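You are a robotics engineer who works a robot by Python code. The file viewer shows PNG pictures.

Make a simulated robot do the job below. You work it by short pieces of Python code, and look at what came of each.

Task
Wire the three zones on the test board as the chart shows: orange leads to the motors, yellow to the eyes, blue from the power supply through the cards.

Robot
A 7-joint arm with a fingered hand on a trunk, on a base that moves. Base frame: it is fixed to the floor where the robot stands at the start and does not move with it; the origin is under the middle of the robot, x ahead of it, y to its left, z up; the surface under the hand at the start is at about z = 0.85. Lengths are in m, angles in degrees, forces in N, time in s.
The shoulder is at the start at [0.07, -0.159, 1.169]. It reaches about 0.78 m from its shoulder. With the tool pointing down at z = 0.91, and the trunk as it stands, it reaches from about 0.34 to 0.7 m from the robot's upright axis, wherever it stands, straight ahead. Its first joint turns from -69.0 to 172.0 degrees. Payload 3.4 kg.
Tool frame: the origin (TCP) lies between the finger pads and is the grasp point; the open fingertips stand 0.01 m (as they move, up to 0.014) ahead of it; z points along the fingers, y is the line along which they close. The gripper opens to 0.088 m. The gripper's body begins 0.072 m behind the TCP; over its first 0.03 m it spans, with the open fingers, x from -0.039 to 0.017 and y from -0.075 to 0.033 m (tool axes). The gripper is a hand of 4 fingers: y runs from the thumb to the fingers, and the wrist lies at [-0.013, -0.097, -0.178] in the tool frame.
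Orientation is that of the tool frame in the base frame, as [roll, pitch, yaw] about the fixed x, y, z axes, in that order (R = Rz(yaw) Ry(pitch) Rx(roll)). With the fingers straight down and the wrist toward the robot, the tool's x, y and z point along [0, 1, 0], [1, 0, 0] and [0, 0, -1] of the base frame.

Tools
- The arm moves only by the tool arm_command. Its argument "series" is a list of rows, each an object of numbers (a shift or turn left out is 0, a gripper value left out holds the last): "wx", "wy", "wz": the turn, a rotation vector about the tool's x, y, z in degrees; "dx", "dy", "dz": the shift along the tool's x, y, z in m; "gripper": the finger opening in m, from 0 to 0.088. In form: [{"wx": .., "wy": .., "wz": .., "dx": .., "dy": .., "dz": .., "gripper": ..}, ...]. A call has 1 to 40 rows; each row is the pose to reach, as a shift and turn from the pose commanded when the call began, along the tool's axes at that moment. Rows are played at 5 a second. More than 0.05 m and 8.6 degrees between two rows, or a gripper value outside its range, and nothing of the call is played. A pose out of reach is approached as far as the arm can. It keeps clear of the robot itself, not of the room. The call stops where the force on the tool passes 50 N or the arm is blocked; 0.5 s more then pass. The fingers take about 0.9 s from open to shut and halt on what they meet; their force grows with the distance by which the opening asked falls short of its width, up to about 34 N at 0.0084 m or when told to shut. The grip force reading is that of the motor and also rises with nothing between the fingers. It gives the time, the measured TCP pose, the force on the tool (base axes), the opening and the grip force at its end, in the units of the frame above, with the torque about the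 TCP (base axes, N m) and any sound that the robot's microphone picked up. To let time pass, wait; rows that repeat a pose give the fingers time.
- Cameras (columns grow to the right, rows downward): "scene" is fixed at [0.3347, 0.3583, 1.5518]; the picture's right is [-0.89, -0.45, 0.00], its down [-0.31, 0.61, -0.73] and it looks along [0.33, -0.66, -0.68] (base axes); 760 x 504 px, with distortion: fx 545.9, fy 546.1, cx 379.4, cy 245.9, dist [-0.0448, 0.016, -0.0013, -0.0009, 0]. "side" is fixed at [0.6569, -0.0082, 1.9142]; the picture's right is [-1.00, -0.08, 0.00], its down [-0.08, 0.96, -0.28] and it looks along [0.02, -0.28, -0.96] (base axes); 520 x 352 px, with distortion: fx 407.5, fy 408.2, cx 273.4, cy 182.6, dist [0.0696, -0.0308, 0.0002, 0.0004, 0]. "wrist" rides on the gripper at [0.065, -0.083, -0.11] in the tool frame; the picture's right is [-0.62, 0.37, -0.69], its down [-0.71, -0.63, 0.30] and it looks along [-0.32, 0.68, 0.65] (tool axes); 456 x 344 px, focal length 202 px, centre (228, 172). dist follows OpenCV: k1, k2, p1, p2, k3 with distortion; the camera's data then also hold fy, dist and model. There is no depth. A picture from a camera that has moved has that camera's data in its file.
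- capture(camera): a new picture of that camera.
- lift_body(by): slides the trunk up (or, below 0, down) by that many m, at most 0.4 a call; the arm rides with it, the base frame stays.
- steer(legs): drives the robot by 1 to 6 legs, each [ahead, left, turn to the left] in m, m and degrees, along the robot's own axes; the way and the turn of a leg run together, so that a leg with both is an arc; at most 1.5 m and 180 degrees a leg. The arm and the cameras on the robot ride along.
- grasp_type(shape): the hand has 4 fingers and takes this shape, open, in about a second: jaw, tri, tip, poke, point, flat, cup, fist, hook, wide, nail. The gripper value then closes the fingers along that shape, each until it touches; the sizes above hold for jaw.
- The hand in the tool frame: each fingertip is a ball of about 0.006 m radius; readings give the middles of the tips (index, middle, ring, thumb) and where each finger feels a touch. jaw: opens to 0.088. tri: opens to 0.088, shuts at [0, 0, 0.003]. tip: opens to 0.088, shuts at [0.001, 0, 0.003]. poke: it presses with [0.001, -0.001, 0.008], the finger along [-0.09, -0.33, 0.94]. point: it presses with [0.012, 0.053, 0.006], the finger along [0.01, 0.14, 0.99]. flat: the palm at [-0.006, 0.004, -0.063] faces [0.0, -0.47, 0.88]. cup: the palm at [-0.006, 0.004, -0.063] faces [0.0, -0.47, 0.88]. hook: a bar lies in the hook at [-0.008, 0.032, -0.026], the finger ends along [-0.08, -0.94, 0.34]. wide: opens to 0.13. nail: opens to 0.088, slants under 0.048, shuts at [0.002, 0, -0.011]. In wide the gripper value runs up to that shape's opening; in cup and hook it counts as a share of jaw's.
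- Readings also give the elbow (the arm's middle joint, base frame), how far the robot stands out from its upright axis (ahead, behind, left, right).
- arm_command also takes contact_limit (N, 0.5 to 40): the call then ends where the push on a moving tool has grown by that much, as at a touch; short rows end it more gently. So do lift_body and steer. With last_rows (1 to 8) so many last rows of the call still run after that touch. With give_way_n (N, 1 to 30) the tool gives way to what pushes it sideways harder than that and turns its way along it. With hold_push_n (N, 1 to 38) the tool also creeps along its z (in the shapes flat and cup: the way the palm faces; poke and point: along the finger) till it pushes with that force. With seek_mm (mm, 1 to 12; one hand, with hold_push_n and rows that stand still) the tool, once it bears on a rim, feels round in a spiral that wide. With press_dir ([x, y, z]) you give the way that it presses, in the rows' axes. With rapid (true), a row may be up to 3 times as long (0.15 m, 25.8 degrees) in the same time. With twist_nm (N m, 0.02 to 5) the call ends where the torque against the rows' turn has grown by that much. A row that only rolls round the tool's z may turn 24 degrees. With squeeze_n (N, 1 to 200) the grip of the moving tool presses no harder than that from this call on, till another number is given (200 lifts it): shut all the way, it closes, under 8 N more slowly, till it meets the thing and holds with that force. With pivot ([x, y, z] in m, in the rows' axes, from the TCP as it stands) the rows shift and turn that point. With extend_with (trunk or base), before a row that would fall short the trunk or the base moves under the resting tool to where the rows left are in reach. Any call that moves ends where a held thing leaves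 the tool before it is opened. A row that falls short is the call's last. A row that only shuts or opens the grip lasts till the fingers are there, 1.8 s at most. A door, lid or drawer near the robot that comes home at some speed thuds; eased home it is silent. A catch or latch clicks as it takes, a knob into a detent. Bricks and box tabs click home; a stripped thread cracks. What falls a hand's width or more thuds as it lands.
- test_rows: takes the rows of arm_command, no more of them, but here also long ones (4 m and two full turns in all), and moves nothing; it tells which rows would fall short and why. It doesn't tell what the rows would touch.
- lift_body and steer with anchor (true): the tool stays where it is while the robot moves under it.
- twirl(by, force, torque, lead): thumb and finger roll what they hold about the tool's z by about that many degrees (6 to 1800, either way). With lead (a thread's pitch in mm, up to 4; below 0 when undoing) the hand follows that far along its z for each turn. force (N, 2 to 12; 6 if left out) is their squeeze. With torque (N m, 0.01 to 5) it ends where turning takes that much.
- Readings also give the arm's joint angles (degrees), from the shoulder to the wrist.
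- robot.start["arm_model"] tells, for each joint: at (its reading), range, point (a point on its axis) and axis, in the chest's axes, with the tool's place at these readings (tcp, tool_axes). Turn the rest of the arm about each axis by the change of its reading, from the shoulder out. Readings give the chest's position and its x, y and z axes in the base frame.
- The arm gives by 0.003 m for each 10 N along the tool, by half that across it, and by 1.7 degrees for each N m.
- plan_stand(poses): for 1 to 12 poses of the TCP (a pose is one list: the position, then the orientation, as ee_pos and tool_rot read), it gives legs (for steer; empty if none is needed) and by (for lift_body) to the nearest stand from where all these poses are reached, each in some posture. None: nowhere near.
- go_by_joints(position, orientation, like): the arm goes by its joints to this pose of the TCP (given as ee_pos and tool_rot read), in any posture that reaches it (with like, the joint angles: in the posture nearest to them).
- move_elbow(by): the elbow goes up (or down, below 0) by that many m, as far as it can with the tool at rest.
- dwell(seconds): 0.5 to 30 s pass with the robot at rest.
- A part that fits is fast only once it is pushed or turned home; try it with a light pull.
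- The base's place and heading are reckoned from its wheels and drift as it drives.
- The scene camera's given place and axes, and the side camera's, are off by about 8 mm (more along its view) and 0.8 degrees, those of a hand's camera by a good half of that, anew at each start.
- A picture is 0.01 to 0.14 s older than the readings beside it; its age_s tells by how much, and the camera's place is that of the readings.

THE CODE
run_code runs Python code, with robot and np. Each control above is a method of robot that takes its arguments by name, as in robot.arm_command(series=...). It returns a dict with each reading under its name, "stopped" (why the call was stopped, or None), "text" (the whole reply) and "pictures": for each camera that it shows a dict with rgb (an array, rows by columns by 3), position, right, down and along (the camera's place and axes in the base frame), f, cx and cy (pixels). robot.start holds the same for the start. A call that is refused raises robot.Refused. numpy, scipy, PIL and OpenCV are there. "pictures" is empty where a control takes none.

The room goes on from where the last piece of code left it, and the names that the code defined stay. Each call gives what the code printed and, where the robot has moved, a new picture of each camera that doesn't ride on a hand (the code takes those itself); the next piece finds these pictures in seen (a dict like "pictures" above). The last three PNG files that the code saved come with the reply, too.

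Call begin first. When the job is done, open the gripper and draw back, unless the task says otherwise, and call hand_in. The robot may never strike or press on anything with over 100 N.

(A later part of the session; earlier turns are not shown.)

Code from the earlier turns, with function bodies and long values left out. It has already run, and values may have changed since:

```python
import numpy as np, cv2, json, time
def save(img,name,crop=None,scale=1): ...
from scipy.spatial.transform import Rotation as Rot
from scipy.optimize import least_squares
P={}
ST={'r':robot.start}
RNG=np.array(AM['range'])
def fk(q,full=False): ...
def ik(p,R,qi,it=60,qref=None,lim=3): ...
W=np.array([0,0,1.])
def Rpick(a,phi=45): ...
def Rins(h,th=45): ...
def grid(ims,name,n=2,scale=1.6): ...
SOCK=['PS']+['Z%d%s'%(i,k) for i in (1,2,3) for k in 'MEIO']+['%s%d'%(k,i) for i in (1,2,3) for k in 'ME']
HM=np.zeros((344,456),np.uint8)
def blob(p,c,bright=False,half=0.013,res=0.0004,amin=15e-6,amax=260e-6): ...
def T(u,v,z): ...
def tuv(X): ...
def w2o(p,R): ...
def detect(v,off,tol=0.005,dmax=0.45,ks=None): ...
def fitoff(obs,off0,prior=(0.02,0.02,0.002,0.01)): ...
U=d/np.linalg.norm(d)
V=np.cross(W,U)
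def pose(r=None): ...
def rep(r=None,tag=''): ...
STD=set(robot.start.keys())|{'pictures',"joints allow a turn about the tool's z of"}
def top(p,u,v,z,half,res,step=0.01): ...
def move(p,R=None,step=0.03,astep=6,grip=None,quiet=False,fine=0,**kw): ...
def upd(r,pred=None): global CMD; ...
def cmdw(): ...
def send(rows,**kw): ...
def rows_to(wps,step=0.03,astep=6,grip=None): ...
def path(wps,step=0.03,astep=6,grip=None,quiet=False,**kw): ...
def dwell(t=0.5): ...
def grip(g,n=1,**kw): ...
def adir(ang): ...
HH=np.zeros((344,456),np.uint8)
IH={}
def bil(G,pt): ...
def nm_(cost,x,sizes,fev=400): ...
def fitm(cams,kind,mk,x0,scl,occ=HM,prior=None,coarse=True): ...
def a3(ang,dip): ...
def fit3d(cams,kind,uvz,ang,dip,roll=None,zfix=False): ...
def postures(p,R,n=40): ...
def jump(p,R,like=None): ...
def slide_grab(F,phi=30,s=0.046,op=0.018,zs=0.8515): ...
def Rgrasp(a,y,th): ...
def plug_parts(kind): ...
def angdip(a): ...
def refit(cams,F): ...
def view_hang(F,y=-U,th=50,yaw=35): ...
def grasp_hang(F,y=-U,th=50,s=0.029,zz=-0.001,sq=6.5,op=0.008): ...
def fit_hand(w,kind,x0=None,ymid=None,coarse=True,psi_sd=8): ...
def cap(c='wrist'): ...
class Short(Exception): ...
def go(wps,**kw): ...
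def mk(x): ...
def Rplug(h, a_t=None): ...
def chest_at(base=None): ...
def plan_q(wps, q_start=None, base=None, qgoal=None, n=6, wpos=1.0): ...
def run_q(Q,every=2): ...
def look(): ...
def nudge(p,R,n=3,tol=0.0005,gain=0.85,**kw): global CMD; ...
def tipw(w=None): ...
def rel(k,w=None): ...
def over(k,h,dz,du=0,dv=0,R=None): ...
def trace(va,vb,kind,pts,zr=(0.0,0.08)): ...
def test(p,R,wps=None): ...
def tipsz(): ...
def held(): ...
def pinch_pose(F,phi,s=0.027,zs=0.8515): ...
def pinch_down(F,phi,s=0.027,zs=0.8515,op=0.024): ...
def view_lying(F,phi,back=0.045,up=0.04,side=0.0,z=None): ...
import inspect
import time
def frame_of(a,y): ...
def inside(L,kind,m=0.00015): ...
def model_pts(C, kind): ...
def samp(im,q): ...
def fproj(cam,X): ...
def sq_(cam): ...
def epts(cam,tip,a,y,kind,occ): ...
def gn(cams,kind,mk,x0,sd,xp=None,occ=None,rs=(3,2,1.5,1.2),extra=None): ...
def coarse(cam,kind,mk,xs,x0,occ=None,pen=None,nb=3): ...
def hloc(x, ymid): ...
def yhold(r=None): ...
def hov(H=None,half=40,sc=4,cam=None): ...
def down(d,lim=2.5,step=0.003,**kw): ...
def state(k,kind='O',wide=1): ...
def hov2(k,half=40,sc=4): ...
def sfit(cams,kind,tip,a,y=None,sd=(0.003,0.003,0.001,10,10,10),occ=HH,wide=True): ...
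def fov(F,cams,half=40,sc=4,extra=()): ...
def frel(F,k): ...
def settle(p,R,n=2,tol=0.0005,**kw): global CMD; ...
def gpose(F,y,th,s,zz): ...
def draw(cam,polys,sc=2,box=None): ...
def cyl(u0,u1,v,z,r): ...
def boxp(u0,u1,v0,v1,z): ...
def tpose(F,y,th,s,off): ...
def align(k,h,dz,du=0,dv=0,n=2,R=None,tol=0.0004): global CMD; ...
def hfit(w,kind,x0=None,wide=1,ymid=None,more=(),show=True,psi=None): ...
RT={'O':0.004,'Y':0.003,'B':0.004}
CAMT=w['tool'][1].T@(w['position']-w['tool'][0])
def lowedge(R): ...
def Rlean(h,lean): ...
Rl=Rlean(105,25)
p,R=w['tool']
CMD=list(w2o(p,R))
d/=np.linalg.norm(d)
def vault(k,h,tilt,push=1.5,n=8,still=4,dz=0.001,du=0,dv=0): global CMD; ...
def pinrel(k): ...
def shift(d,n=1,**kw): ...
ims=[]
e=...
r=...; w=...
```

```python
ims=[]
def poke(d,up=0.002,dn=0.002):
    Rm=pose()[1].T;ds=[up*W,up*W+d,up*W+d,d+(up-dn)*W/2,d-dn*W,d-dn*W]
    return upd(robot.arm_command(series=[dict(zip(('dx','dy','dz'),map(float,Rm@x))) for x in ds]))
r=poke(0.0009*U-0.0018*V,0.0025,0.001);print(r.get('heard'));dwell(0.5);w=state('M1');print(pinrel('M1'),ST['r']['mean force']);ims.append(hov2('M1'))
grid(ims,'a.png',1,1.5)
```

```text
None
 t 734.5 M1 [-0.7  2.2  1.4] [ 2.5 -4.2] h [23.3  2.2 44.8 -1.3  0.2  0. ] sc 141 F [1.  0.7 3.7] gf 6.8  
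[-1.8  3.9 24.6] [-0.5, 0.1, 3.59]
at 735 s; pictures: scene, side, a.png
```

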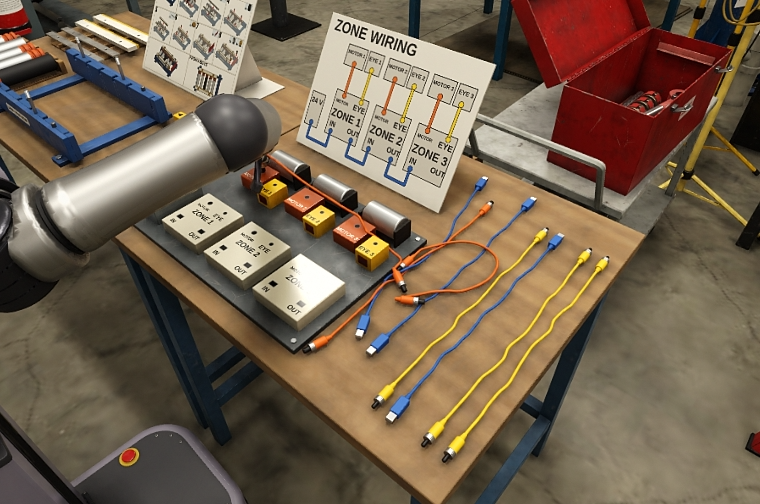

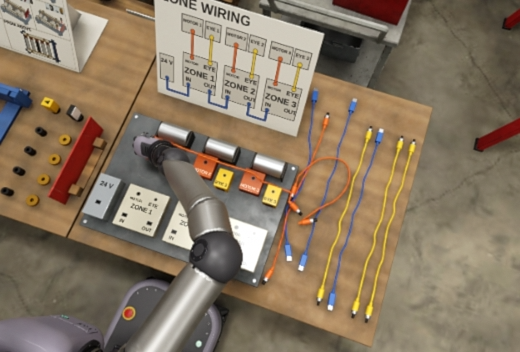

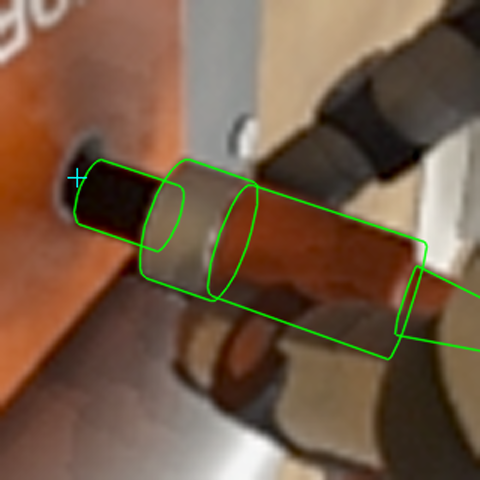

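```python
ims=[]
shift(0.0045*W);shift(0.0005*U-0.002*V);dwell(0.5);w=state('M1');print(pinrel('M1'));ims.append(hov2('M1'))
r=shift(-0.005*W,3);print(r.get('heard'));dwell(0.5);w=state('M1');print(pinrel('M1'),ST['r']['mean force']);ims.append(hov2('M1'))
grid(ims,'a.png',2,1.5)
```

```text
t 736.4 M1 [ 0.3 -0.3  3.2] [ 2.9 -6.6] h [24.3  2.2 47.1 -1.   0.2  0. ] sc 153 F [ 0.5  0.2 -0.3] gf 6.9  
[-0.9  2.5 27.3]
None
 t 737.8 M1 [-0.8 -0.6 -0.3] [ 2.3 -5.8] h [24.1  2.2 46.2 -0.6  0.2  0. ] sc 158 F [-0.2  0.8  0.7] gf 7.5  
[-1.8  1.8 23.7] [0.15, -0.07, 0.03]
at 738 s; pictures: scene, side, a.png
```

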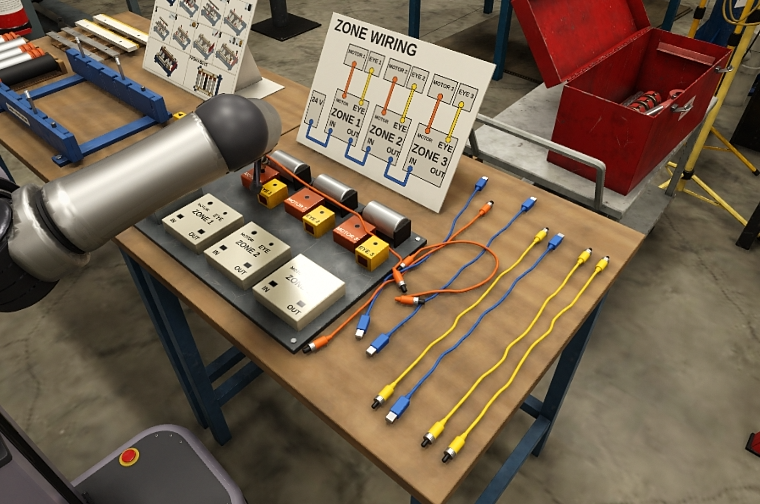

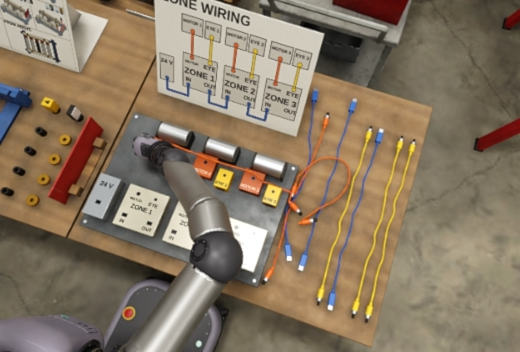

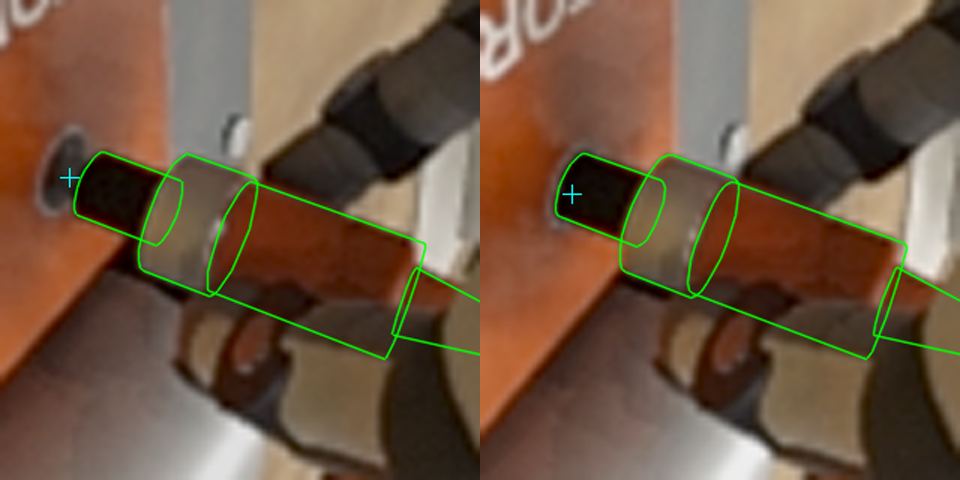

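```python
ims=[]
for i in range(7):
    pr=pinrel('M1')*1e-3;r=shift(-0.002*W-0.4*(pr[0]*U+pr[1]*V),2);print(r.get('heard'),r['stopped']);dwell(0.5);w=state('M1');print(pinrel('M1'),ST['r']['mean force']);ims.append(hov2('M1'))
    if ST['r']['mean force'][2]>4 or not held() or r.get('heard'): break
grid(ims,'a.png',4,1)
```

```text
None None
 t 739.0 M1 [-0.7  0.5 -1.1] [-0.3 -1.1] h [23.2  2.2 40.9  0.6  0.3  0. ] sc 125 F [-0.7 -0.6  2.2] gf 7.2  
[-0.6  1.  22.2] [0.39, -0.8, 1.97]
None None
 t 740.1 M1 [ 1.1  0.8 -3.5] [ 0.2 -1.4] h [22.7  2.1 41.5  0.3  0.3  0. ] sc 112 F [-0.7  0.1  3.6] gf 6.7  
[ 1.   1.4 19.1] [0.8, -0.8, 3.48]
None None
 t 741.5 M1 [-1.2  0.8 -2.9] [ 0.7 -0.5] h [22.6  1.8 40.7 -0.5  0.2  0. ] sc 90 F [0.1 0.7 4.3] gf 7.0  
[-1.5  1.  19.7] [0.74, -0.37, 3.92]
None None
 t 742.7 M1 [ 0.  -0.  -4.3] [ 1.8 -1.6] h [22.   2.1 42.1 -1.3  0.2  0. ] sc 95 F [0.2 0.4 6.6] gf 7.1  
[-0.7  0.6 17.6] [0.33, -0.62, 6.57]
at 743 s; pictures: scene, side, a.png
```

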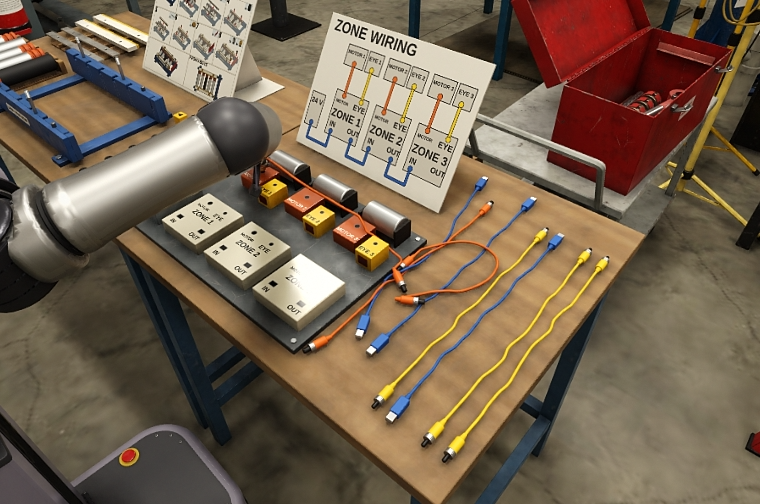

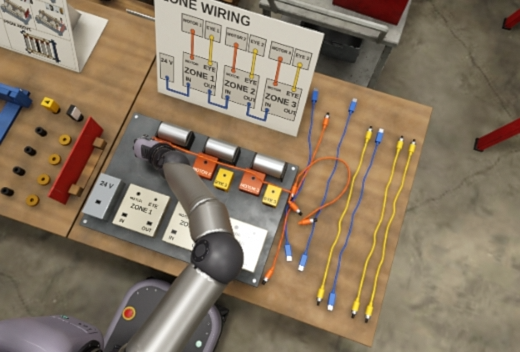

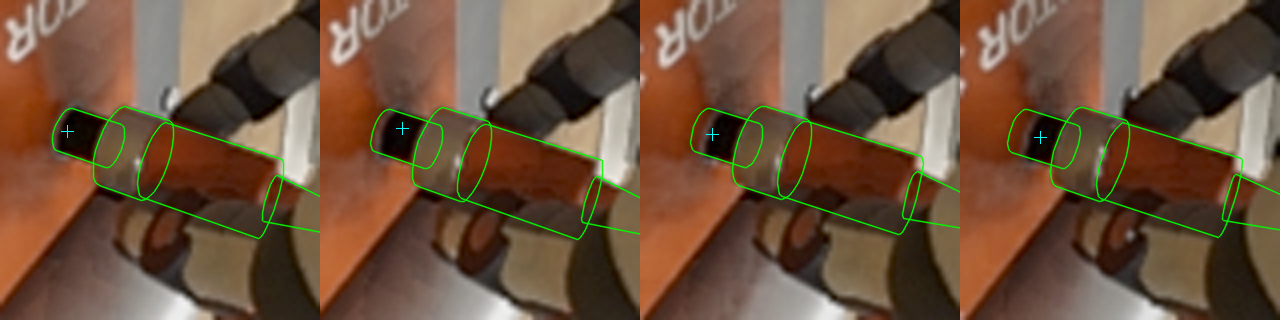

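```python
ims=[];r=grip(0.002,1,squeeze_n=14)
for i in range(7):
    r=shift(-0.002*W,2);print(r.get('heard'),r['stopped'],{k:v for k,v in r.items() if k not in STD and k not in('text','touch')});dwell(0.5);w=state('M1');print(pinrel('M1'),ST['r']['mean force']);ims.append(hov2('M1'))
    if ST['r']['mean force'][2]>16 or not held() or r.get('heard'): break
grid(ims,'a.png',4,1)
```

```text
None None {}
 t 744.9 M1 [ 1.2 -0.6 -4.7] [1.  0.4] h [21.4  1.9 40.1 -1.   0.2  0. ] sc 85 F [-2.   0.1  7. ] gf 14.4  
[ 0.8 -0.7 16.7] [1.92, -0.38, 7.52]
None None {}
 t 746.1 M1 [-0.8  1.6 -6.1] [1.3 0.5] h [21.   1.4 40.2 -1.3  0.1  0. ] sc 82 F [-1.   1.7  9.9] gf 13.6  
[-1.3  1.4 14.9] [1.0, -0.32, 9.55]
None None {}
 t 747.2 M1 [-0.3  1.5 -4.6] [1.3 0.2] h [20.5  1.4 40.7 -1.2  0.1  0. ] sc 85 F [-1.5  0.3 11.7] gf 13.8  
[-0.7  1.4 15.9] [1.51, -0.1, 11.42]
None None {}
 t 748.2 M1 [ 0.2  0.2 -5.6] [ 1.  -0.2] h [19.5  1.9 40.9 -0.9  0.2  0. ] sc 79 F [-1.9  0.7 13.2] gf 13.8  
[-0.1  0.3 13.9] [1.32, 0.1, 12.99]
None None {}
 t 749.5 M1 [-1.3  0.7 -5.4] [1.1 0. ] h [18.4  0.9 40.9 -1.   0.1  0. ] sc 68 F [-0.8 -0.4 15.2] gf 13.9  
[-1.7  0.7 12.9] [0.94, 0.39, 15.07]
None None {}
 t 750.8 M1 [ 0.7  0.6 -9.4] [ 1.2 -0.2] h [18.5  2.1 41.  -1.1  0.2  0. ] sc 22 F [-1.4 -0.3 11.3] gf 14.3  snap
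[0.3 0.7 9.1] [0.51, -0.09, 12.94]
None None {}
 t 752.0 M1 [ 0.7  0.6 -9.6] [ 1.3 -0.7] h [18.5  2.2 41.6 -1.   0.2  0. ] sc 20 F [ 0.4 -2.  13.5] gf 14.0  
[0.3 0.8 8.8] [0.5, 1.19, 13.35]
at 752 s; pictures: scene, side, a.png
```

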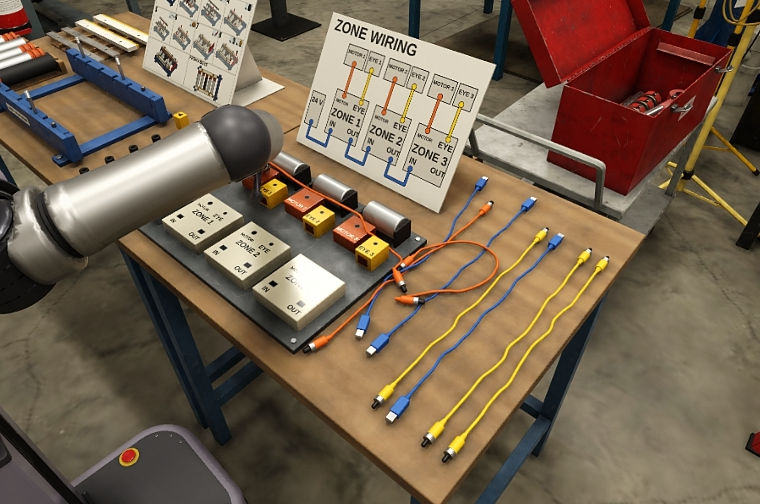

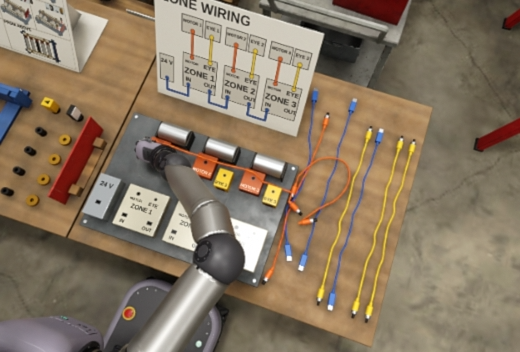

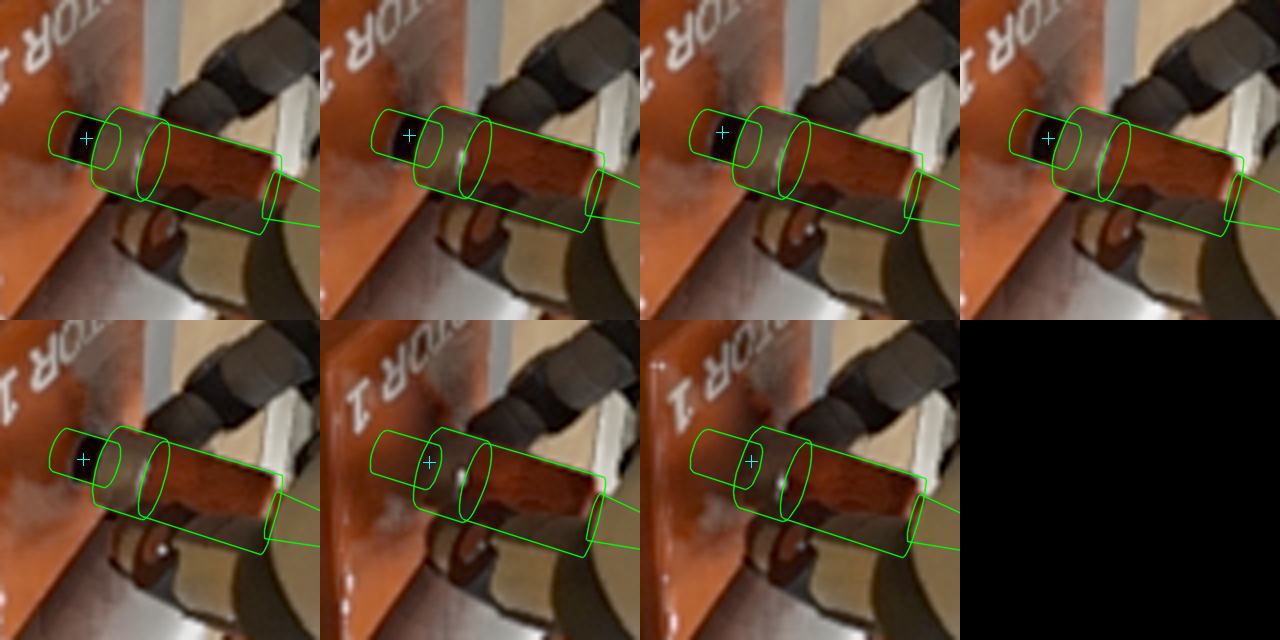

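```python
for i in range(6):
    r=shift(0.002*W,1);dwell(0.5);print(ST['r']['mean force'],r.get('heard'))
    if ST['r']['mean force'][2]<-2: break
state('M1')
grip(0.024,2);p,R=cmdw();move(p-0.03*R[:,2],R,quiet=True,step=0.01);dwell(0.5);w1=cap()
go([(T(-.33,.14,1.03),Rins(adir(90),15))],quiet=True);dwell(0.5);w=cap()
F=sfit([w1,w],'O',P['M1']-0.01*W,-W,sd=(0.001,0.001,0.001,3,3,1),occ=HM);frel(F,'M1')
save(fov(F,[w1,w]),'a.png',scale=1.5);save(w['rgb'],'w.png',scale=2)
```

```text
[0.71, 1.56, 11.03] None
[-0.5, 1.0, 8.02] None
[0.71, -0.18, 5.44] None
[-0.17, -0.5, 3.27] None
[0.06, -0.01, -1.21] None
[0.04, 1.23, -6.09] None
 t 757.9 M1 [ -1.8   4.8 -10.3] [-0.4  7.8] h [21.5  0.8 32.2 -1.4  0.   0. ] sc 22 F [ 0.5 -1.1 -6.5] gf 14.1  
M1 tip [ -0.3  -0.  -10.8] top leans (u,v) [0.1 0.5] sc 165 sg [0.5 0.6 0.5 1.5 1.5 0.1]
at 764 s; pictures: scene, side, a.png, w.png
```

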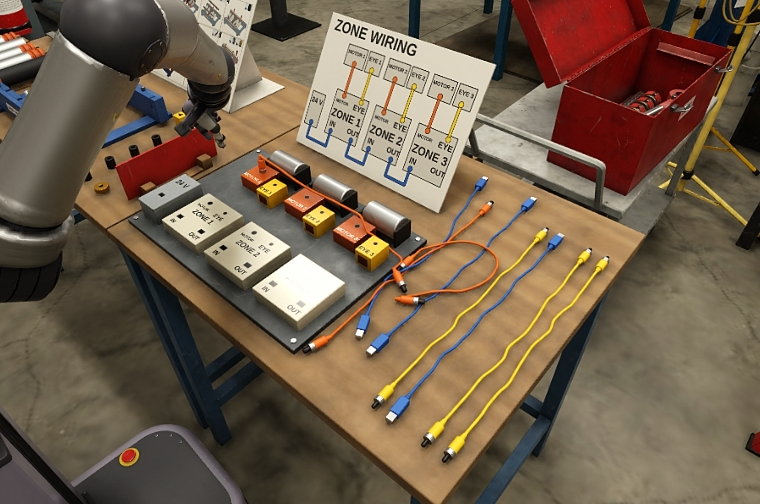

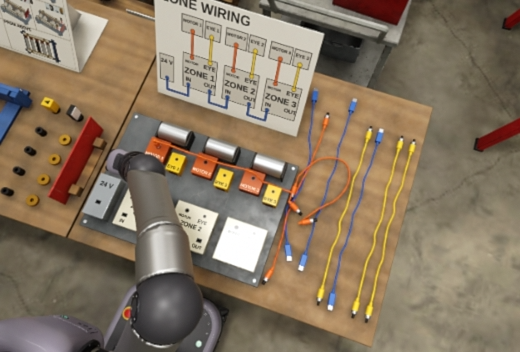

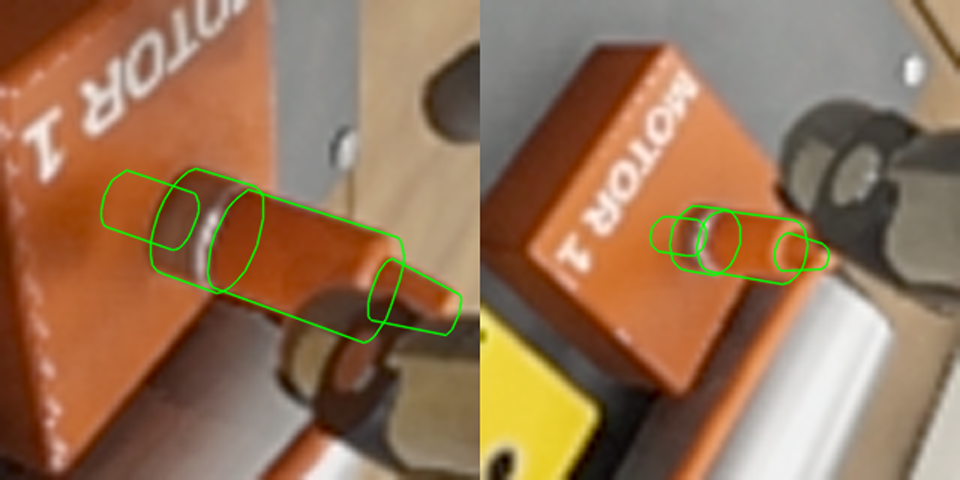

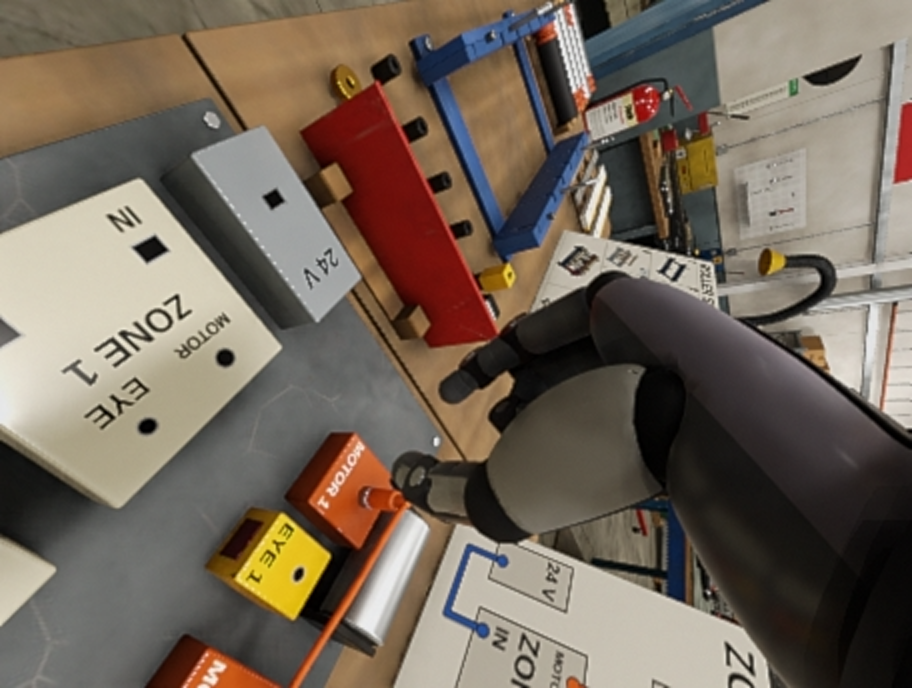

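```python
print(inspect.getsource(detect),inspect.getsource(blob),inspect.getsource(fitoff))
R=Rins(adir(100),40);go([(P['Z1E']+0.036*W,R)],quiet=True);dwell(0.5)
WS=[];cum=np.zeros(3);Rt=pose()[1]
for d in [0*U,0.009*V,-0.004*W,0.003*W,-0.009*V,-0.004*W,0.001*U,0.001*U,-0.002*U,0.002*V]:
    if np.linalg.norm(d): shift(d);dwell(0.5)
    cum=cum+d;w=cap();WS.append((cum.copy(),w,pose()[0]))
for c,w,pe in WS: print(np.round(np.array([U,V,W])@c*1e3,1),np.round(np.array([U,V,W])@(w['tool'][0]-c-P['Z1E'])*1e3,1),np.round(np.array([U,V,W])@(pe-c-P['Z1E'])*1e3,1),np.round(Rot.from_matrix(w['tool'][1]@R.T).as_rotvec(degrees=True),2))
save(w['rgb'],'w.png',scale=2)
```

```text
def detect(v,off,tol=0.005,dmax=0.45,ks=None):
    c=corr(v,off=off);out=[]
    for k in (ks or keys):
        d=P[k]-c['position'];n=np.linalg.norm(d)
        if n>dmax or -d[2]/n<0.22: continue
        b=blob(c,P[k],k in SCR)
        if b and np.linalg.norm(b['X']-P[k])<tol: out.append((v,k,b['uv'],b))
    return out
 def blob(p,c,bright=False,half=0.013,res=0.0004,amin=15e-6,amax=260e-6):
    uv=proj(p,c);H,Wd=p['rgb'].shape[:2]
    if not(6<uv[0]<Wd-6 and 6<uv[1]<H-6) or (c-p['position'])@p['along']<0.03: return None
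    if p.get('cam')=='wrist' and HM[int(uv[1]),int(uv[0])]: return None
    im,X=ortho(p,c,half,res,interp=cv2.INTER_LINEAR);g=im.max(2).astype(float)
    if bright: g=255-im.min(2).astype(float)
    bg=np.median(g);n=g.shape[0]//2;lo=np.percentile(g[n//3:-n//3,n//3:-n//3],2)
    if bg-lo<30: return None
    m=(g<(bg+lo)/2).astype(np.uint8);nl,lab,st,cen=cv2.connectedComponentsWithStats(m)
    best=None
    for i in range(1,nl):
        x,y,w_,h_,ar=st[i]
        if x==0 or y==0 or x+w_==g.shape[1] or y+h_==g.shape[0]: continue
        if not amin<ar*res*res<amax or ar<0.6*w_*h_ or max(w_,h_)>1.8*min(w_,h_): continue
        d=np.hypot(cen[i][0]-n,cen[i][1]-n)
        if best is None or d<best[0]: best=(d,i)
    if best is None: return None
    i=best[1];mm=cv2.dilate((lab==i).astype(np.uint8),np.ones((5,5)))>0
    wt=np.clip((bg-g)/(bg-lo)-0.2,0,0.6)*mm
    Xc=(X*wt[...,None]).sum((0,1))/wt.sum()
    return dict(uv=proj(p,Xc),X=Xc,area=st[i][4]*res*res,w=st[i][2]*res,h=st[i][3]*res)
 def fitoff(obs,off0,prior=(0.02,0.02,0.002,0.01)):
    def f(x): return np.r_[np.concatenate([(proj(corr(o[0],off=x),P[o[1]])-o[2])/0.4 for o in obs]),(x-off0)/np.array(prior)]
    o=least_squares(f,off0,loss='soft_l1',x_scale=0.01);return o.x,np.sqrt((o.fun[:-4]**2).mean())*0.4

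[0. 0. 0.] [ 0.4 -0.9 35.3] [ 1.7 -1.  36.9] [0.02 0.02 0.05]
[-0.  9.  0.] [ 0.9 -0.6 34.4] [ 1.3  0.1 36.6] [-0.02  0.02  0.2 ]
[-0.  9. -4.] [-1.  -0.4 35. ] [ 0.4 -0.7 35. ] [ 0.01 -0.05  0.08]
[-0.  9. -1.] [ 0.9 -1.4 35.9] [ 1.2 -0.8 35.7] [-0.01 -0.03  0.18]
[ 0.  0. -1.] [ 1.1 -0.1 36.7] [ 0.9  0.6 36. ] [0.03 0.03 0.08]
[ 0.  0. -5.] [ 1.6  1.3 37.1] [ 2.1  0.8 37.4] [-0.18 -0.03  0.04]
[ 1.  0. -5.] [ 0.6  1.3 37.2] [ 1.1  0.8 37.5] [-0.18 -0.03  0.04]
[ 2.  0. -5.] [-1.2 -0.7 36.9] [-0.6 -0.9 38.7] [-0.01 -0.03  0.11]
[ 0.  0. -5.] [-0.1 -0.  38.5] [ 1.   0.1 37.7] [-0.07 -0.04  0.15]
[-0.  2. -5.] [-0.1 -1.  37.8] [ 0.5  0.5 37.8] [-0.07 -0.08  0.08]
at 775 s; pictures: scene, side, w.png
```

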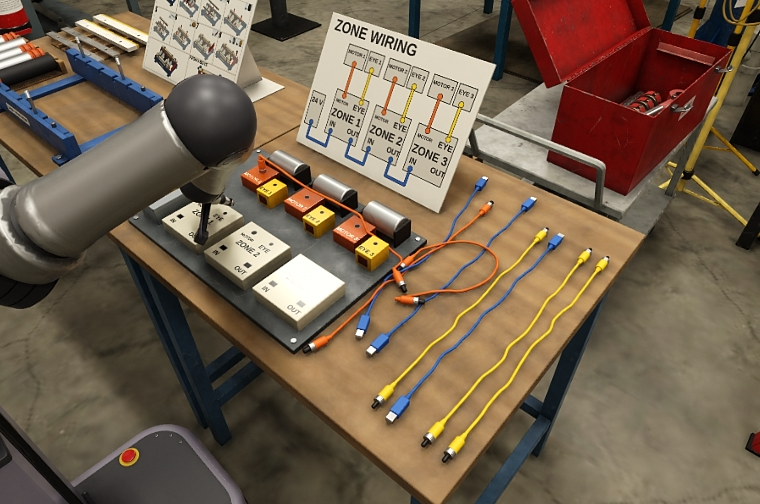

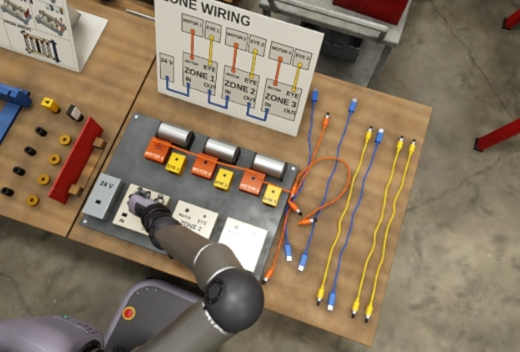

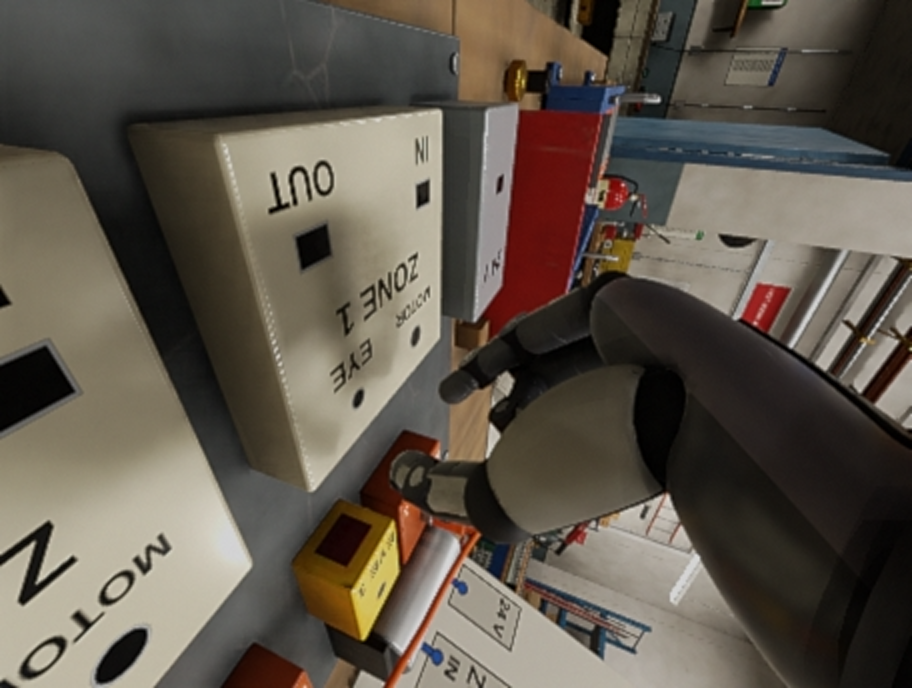

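```python
def pnp(w,ks=None,sd=0.0015,tol=0.005):
    ob=[]
    for k in ks or [k for k in SOCK if k not in DONE]:
        d=P[k]-w['position'];n=np.linalg.norm(d)
        if n>0.3 or -d[2]/n<0.2: continue
        b=blob(w,P[k],half=0.016,res=0.0005)
        if b and np.linalg.norm(b['X']-P[k])<tol: ob.append((k,b['uv']))
    if not ob: return np.zeros(3),[],0
    X=np.array([P[k] for k,_ in ob]);uv=np.array([q for _,q in ob])
    def f(x):
        c=dict(w);c['position']=w['position']+x[:3];Rr=Rot.from_rotvec(x[3:]).as_matrix()
        for n in('right','down','along'): c[n]=Rr@w[n]
        return np.r_[(fproj(c,X)-uv).ravel()/0.3,x[:3]/sd,x[3:]/0.0015]
    o=least_squares(f,np.zeros(6),x_scale=0.001);return o.x[:3],[k for k,_ in ob],np.sqrt((o.fun[:-6]**2).mean())*0.3
DONE={'M1'}
for c,w,pe in WS:
    t0=time.time();d,ks,e=pnp(w);print(np.round(np.array([U,V,W])@c*1e3,1),np.round(np.array([U,V,W])@(w['tool'][0]+d-c-P['Z1E'])*1e3,1),np.round(np.array([U,V,W])@d*1e3,1),ks,round(e,2),round(time.time()-t0,2))
```

```text
[0. 0. 0.] [ 1.  -0.7 35.7] [0.6 0.1 0.4] ['PS', 'Z1M', 'Z1E', 'Z1I', 'Z1O', 'Z2M', 'E1'] 0.16 0.03
[-0.  9.  0.] [ 0.2 -0.5 35.4] [-0.7  0.   1. ] ['Z1M', 'Z1E', 'Z1I', 'Z1O', 'Z2M', 'E1'] 0.31 0.02
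[-0.  9. -4.] [-0.3  0.  35.9] [0.7 0.4 0.8] ['PS', 'Z1M', 'Z1E', 'Z1I', 'Z1O', 'Z2M', 'E1'] 0.34 0.02
[-0.  9. -1.] [-0.1 -0.2 35.5] [-1.   1.1 -0.4] ['PS', 'Z1M', 'Z1E', 'Z1I', 'Z1O', 'Z2M', 'E1'] 0.32 0.02
[ 0.  0. -1.] [ 0.6  0.1 36.4] [-0.5  0.2 -0.3] ['PS', 'Z1M', 'Z1E', 'Z1I', 'Z1O', 'Z2M', 'E1'] 0.18 0.02
[ 0.  0. -5.] [ 0.1  0.7 37. ] [-1.5 -0.5 -0.1] ['PS', 'Z1M', 'Z1E', 'Z1I', 'Z1O', 'Z2M', 'E1'] 0.21 0.02
[ 1.  0. -5.] [-0.9  0.7 37.1] [-1.5 -0.6 -0.2] ['PS', 'Z1M', 'Z1E', 'Z1I', 'Z1O', 'Z2M', 'E1'] 0.21 0.02
[ 2.  0. -5.] [-1.  -0.3 37.5] [0.2 0.4 0.7] ['PS', 'Z1M', 'Z1E', 'Z1I', 'Z1O', 'Z2M', 'E1'] 0.18 0.02
[ 0.  0. -5.] [-0.4 -0.4 38.1] [-0.3 -0.4 -0.4] ['PS', 'Z1M', 'Z1E', 'Z1I', 'Z1O', 'Z2M', 'E1'] 0.2 0.02
[-0.  2. -5.] [-0.7 -0.4 37.6] [-0.6  0.6 -0.2] ['PS', 'Z1M', 'Z1E', 'Z1I', 'Z1O', 'Z2M', 'E1'] 0.22 0.02
at 775 s; pictures: none, as the robot has not moved
```

```python
go([(T(-.30,.10,1.0),Rins(adir(100),30)),(T(-.05,.14,1.0),Rpick(adir(-90),0))],quiet=True);dwell(0.5);w=cap();rep()
s=cap('scene')
save(top(s,.08,.25,.858,0.30,0.0006,0.05),'s.png');save(w['rgb'],'w.png',scale=2)
```

```text
t 778.8 uvz [-0.0493  0.1392  0.9983] Fuvw [ 1.2  0.1 -1. ] w 0.0256 gf 0.0 q [ 142   43   13   88   -6  -65 -103]   {'mean force': [0.1, 0.39, 0.0]}
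at 779 s; pictures: scene, side, s.png, w.png
```

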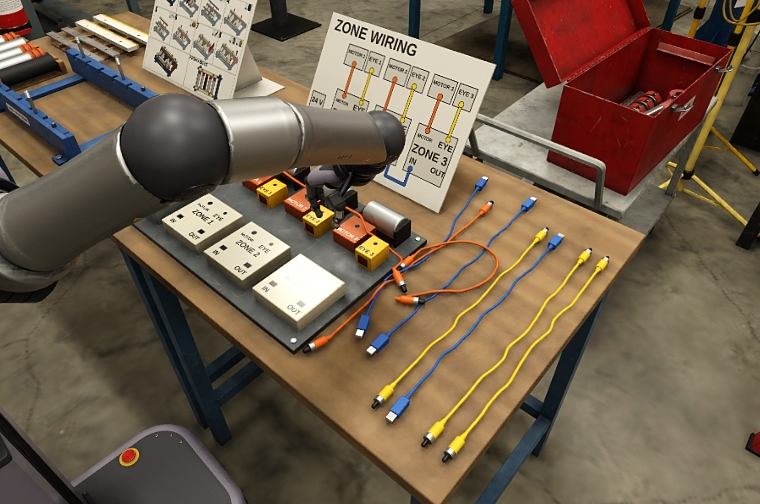

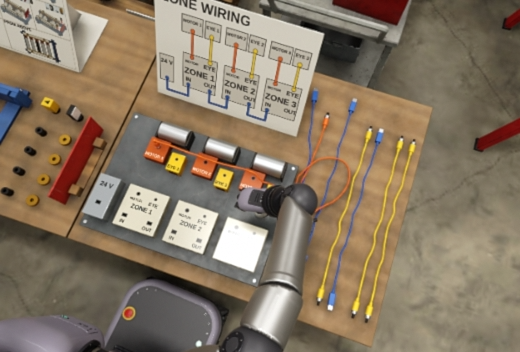

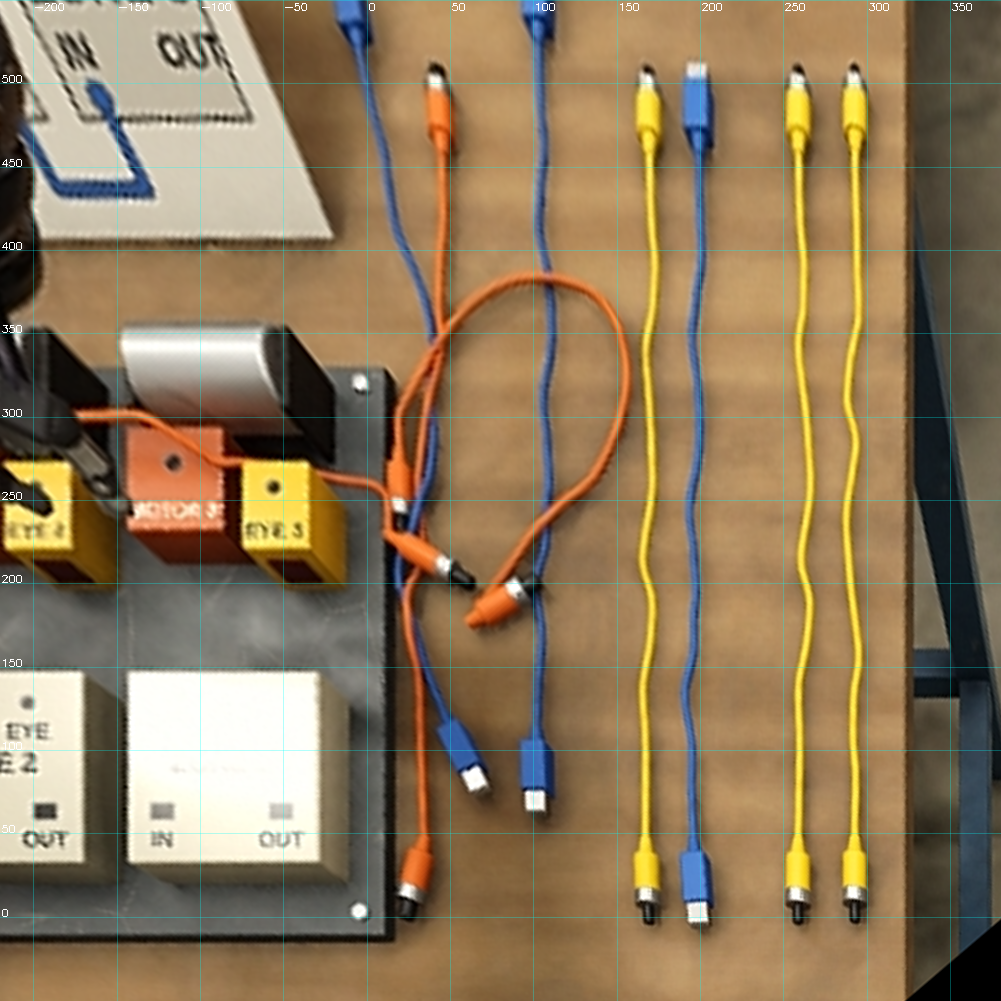

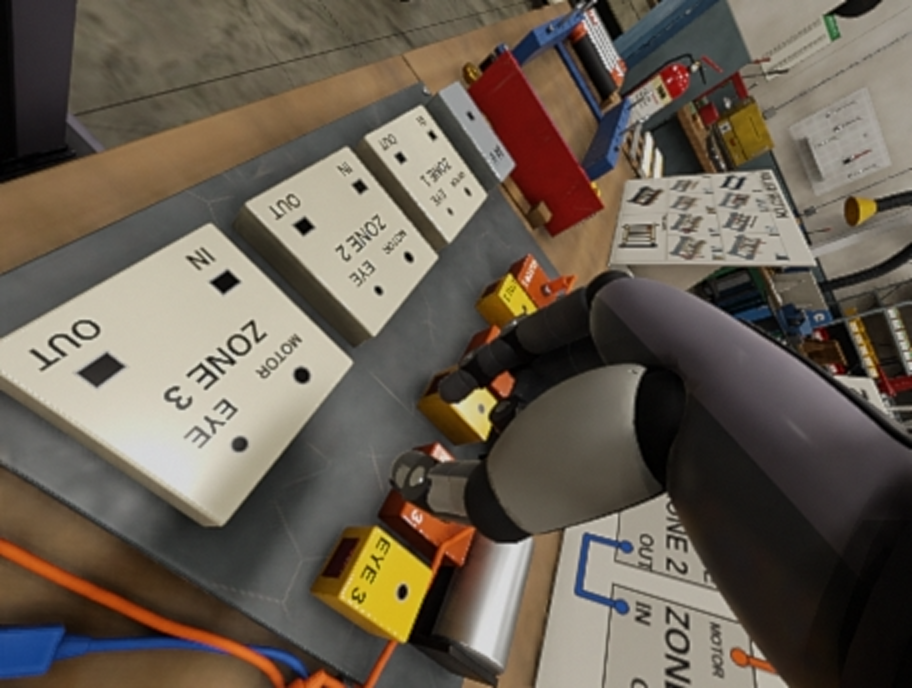

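```python
def Rtop(yd):
    y=adir(yd);z=-W;return np.array([np.cross(y,z),y,z]).T
def lfit(cams,kind,c,ang,dip=0,sd=(0.004,0.004,0.002,10,6,10),wide=True):
    a=a3(ang,dip);F=sfit(cams,kind,T(*c)+a*0.025,a,np.cross(adir(ang),W),sd=sd,occ=HM,wide=wide);fshow(F);return F
def fshow(F): print(F['kind'],'centre',tuv(F['c']),'ang/dip',np.round(angdip(F['a']),1),'y',np.round(np.array([U,V,W])@F['y'],2),'sc %.0f'%F['sc'],'sg',np.round(F['sg']*[1e3,1e3,1e3,1,1,1],1))
R=Rtop(55);print(test(None,None,[(T(.0,.15,1.0),Rtop(120)),(T(.04,.2,.93),R)]))
print(ST['r']["joints allow a turn about the tool's z of"])
for o in postures(T(.04,.2,.93),R)[:5]: print(round(o[0],1),np.round(o[1]),o[2])
```

```text
every row is in reach
Traceback (most recent call last):
  File "code126", line 7, in <module>
    print(ST['r']["joints allow a turn about the tool's z of"])
          ~~~~~~~^^^^^^^^^^^^^^^^^^^^^^^^^^^^^^^^^^^^^^^^^^^^^
KeyError: "joints allow a turn about the tool's z of"
at 779 s; pictures: scene, side
```

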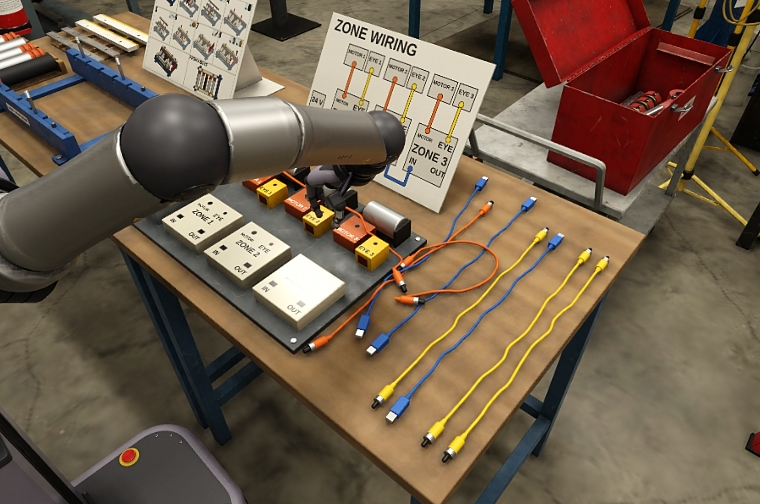

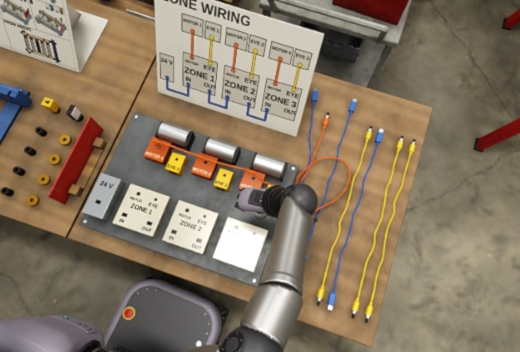

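```python
upd(robot.grasp_type(shape='tri'))
go([(T(.02,.17,.97),Rtop(120))],quiet=True,grip=0.026);dwell(0.5);w1=cap();d,ks,e=pnp(w1);print(np.array([U,V,W])@d,ks)
go([(T(.055,.195,.915),Rtop(55))],quiet=True);dwell(0.5);w2=cap();rep()
F=lfit([w2,w1],'O',(.039,.214,.862),-35,8)
save(fov(F,[w2,w1,cap('scene')]),'a.png',scale=1.4);save(w2['rgb'],'w.png',scale=2)
```

```text
[-0.0011 -0.0018 -0.0005] ['Z2E', 'Z3M', 'Z3E', 'E2', 'M3', 'E3']
 t 786.1 uvz [0.055  0.1937 0.916 ] Fuvw [ 0.2 -0.5 -1. ] w 0.0266 gf 0.0 q [136   9 -17 104  42   6 -28]   {'mean force': [-0.38, 0.09, 0.05]}
O centre [0.0391 0.2137 0.8615] ang/dip [-26.7  12.4] y [-0.45 -0.89 -0.03] sc 200 sg [0.4 0.4 0.7 0.8 1.3 0.1]
at 786 s; pictures: scene, side, a.png, w.png
```

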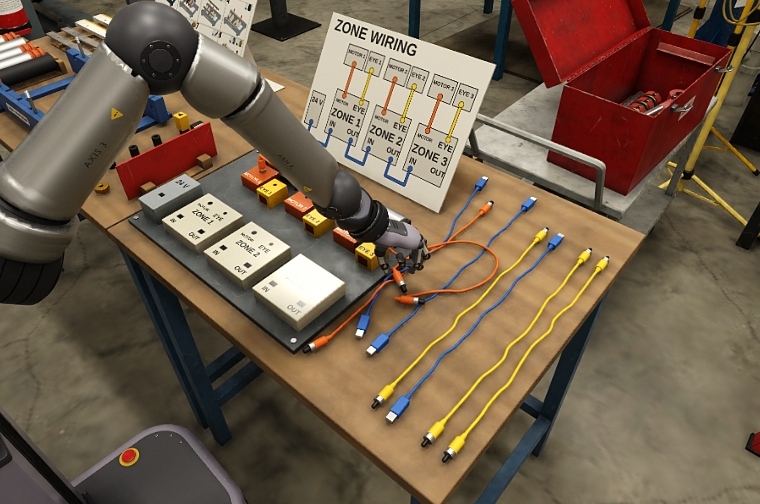

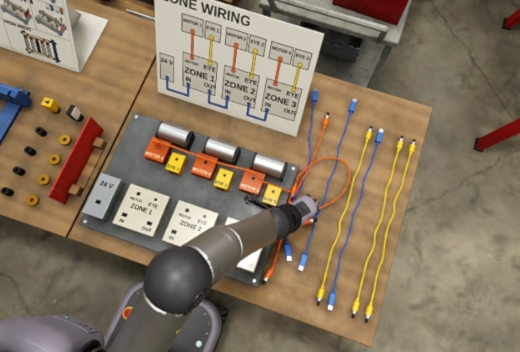

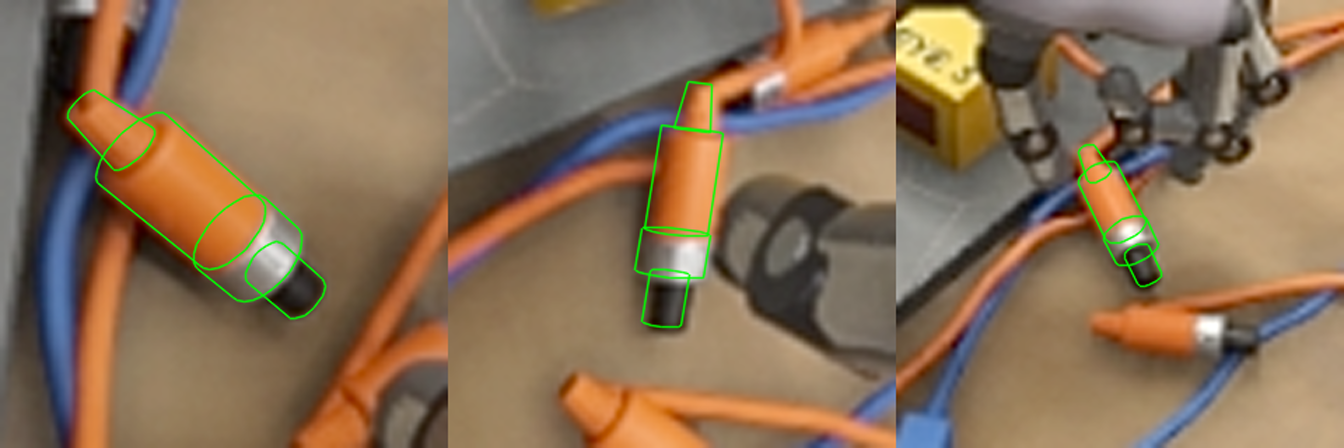

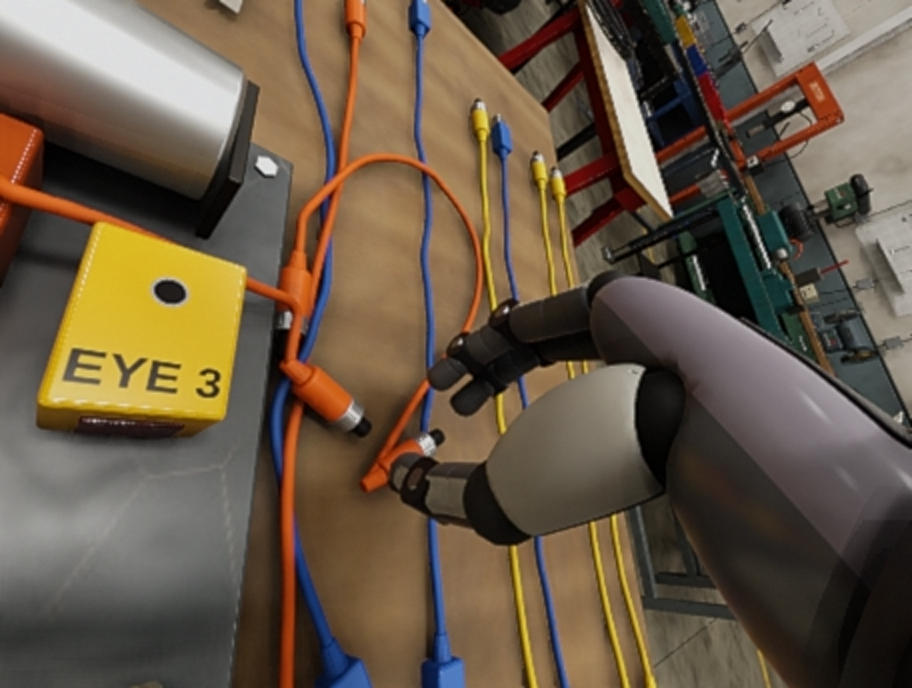

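```python
def simq(wps,q,n=6,base=None,pa=None):
    cp,cR=chest_at(base);q=np.array(q,float);pa,Ra=fk(q);worst=999
    for pb,Rb in wps:
        pb=cR.T@(pb-cp);Rb=cR.T@Rb;rv=Rot.from_matrix(Ra.T@Rb).as_rotvec()
        for t in np.linspace(0,1,n+1)[1:]:
            q,ok=ik(pa+(pb-pa)*t,Ra@Rot.from_rotvec(rv*t).as_matrix(),q,lim=0);worst=min(worst,np.minimum(q-RNG[:,0],RNG[:,1]-q).min() if ok else -1)
        pa,Ra=pb,Rb
    return q,worst
for a_,phi in ((-90,50),(-70,50),(-50,50),(-90,45)):
    g=T(-.196,.094,.90);Rp=Rpick(adir(a_),phi);print(a_,phi)
    for o in postures(g,Rp,30)[:3]:
        q,wst=simq([(g+0.04*W,Rp),(T(-.27,.1,.96),Rpick(adir(-80),5)),(P['Z1M']+0.035*W,Rins(adir(100),40))],o[1]);print('  ',round(o[0],1),np.round(o[1]),np.round(o[2],2),'->',np.round(q),round(wst))
```

```text
-90 50
   56.8 [103.  17.  26.  63.   8. -89. -77.] [ 0.34 -0.23  0.04] -> [ 125.   20.   38.  127.  -12.   20. -105.] 17
   56.4 [ 93.  28.  51.  63. -14. -90. -63.] [ 0.33 -0.27 -0.  ] -> [139.  -2.  24. 127. -44.  33. -56.] 17
   52.0 [106.   8.  10.  63.  23. -92. -85.] [ 0.34 -0.19  0.05] -> [ 117.   29.   46.  127.   13.   20. -138.] 17
-70 50
   42.4 [  97.    9.   31.   51.   -4. -102.  -82.] [ 0.35 -0.19  0.01] -> [128.  17.  35. 127. -19.  21. -96.] 12
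   38.2 [  89.   18.   57.   51.  -25. -105.  -71.] [ 0.34 -0.22 -0.02] -> [140.  -5.  22. 127. -46.  35. -52.] 9
   29.4 [  77.   22.   86.   51.  -47. -112.  -61.] [ 0.33 -0.23 -0.06] -> [  79.   43.   86.  127. -132.  -39.  -18.] 2
-50 50
-90 45
   62.9 [ 99.  28.  44.  68. -11. -84. -68.] [ 0.33 -0.27  0.02] -> [135.   6.  28. 127. -37.  27. -69.] 17
   62.5 [107.  18.  24.  68.   8. -84. -80.] [ 0.34 -0.23  0.05] -> [ 125.   21.   38.  127.  -10.   20. -108.] 17
   62.3 [ 98.  29.  47.  68. -13. -84. -67.] [ 0.33 -0.27  0.02] -> [136.   3.  26. 127. -41.  29. -63.] 17
at 786 s; pictures: none, as the robot has not moved
```

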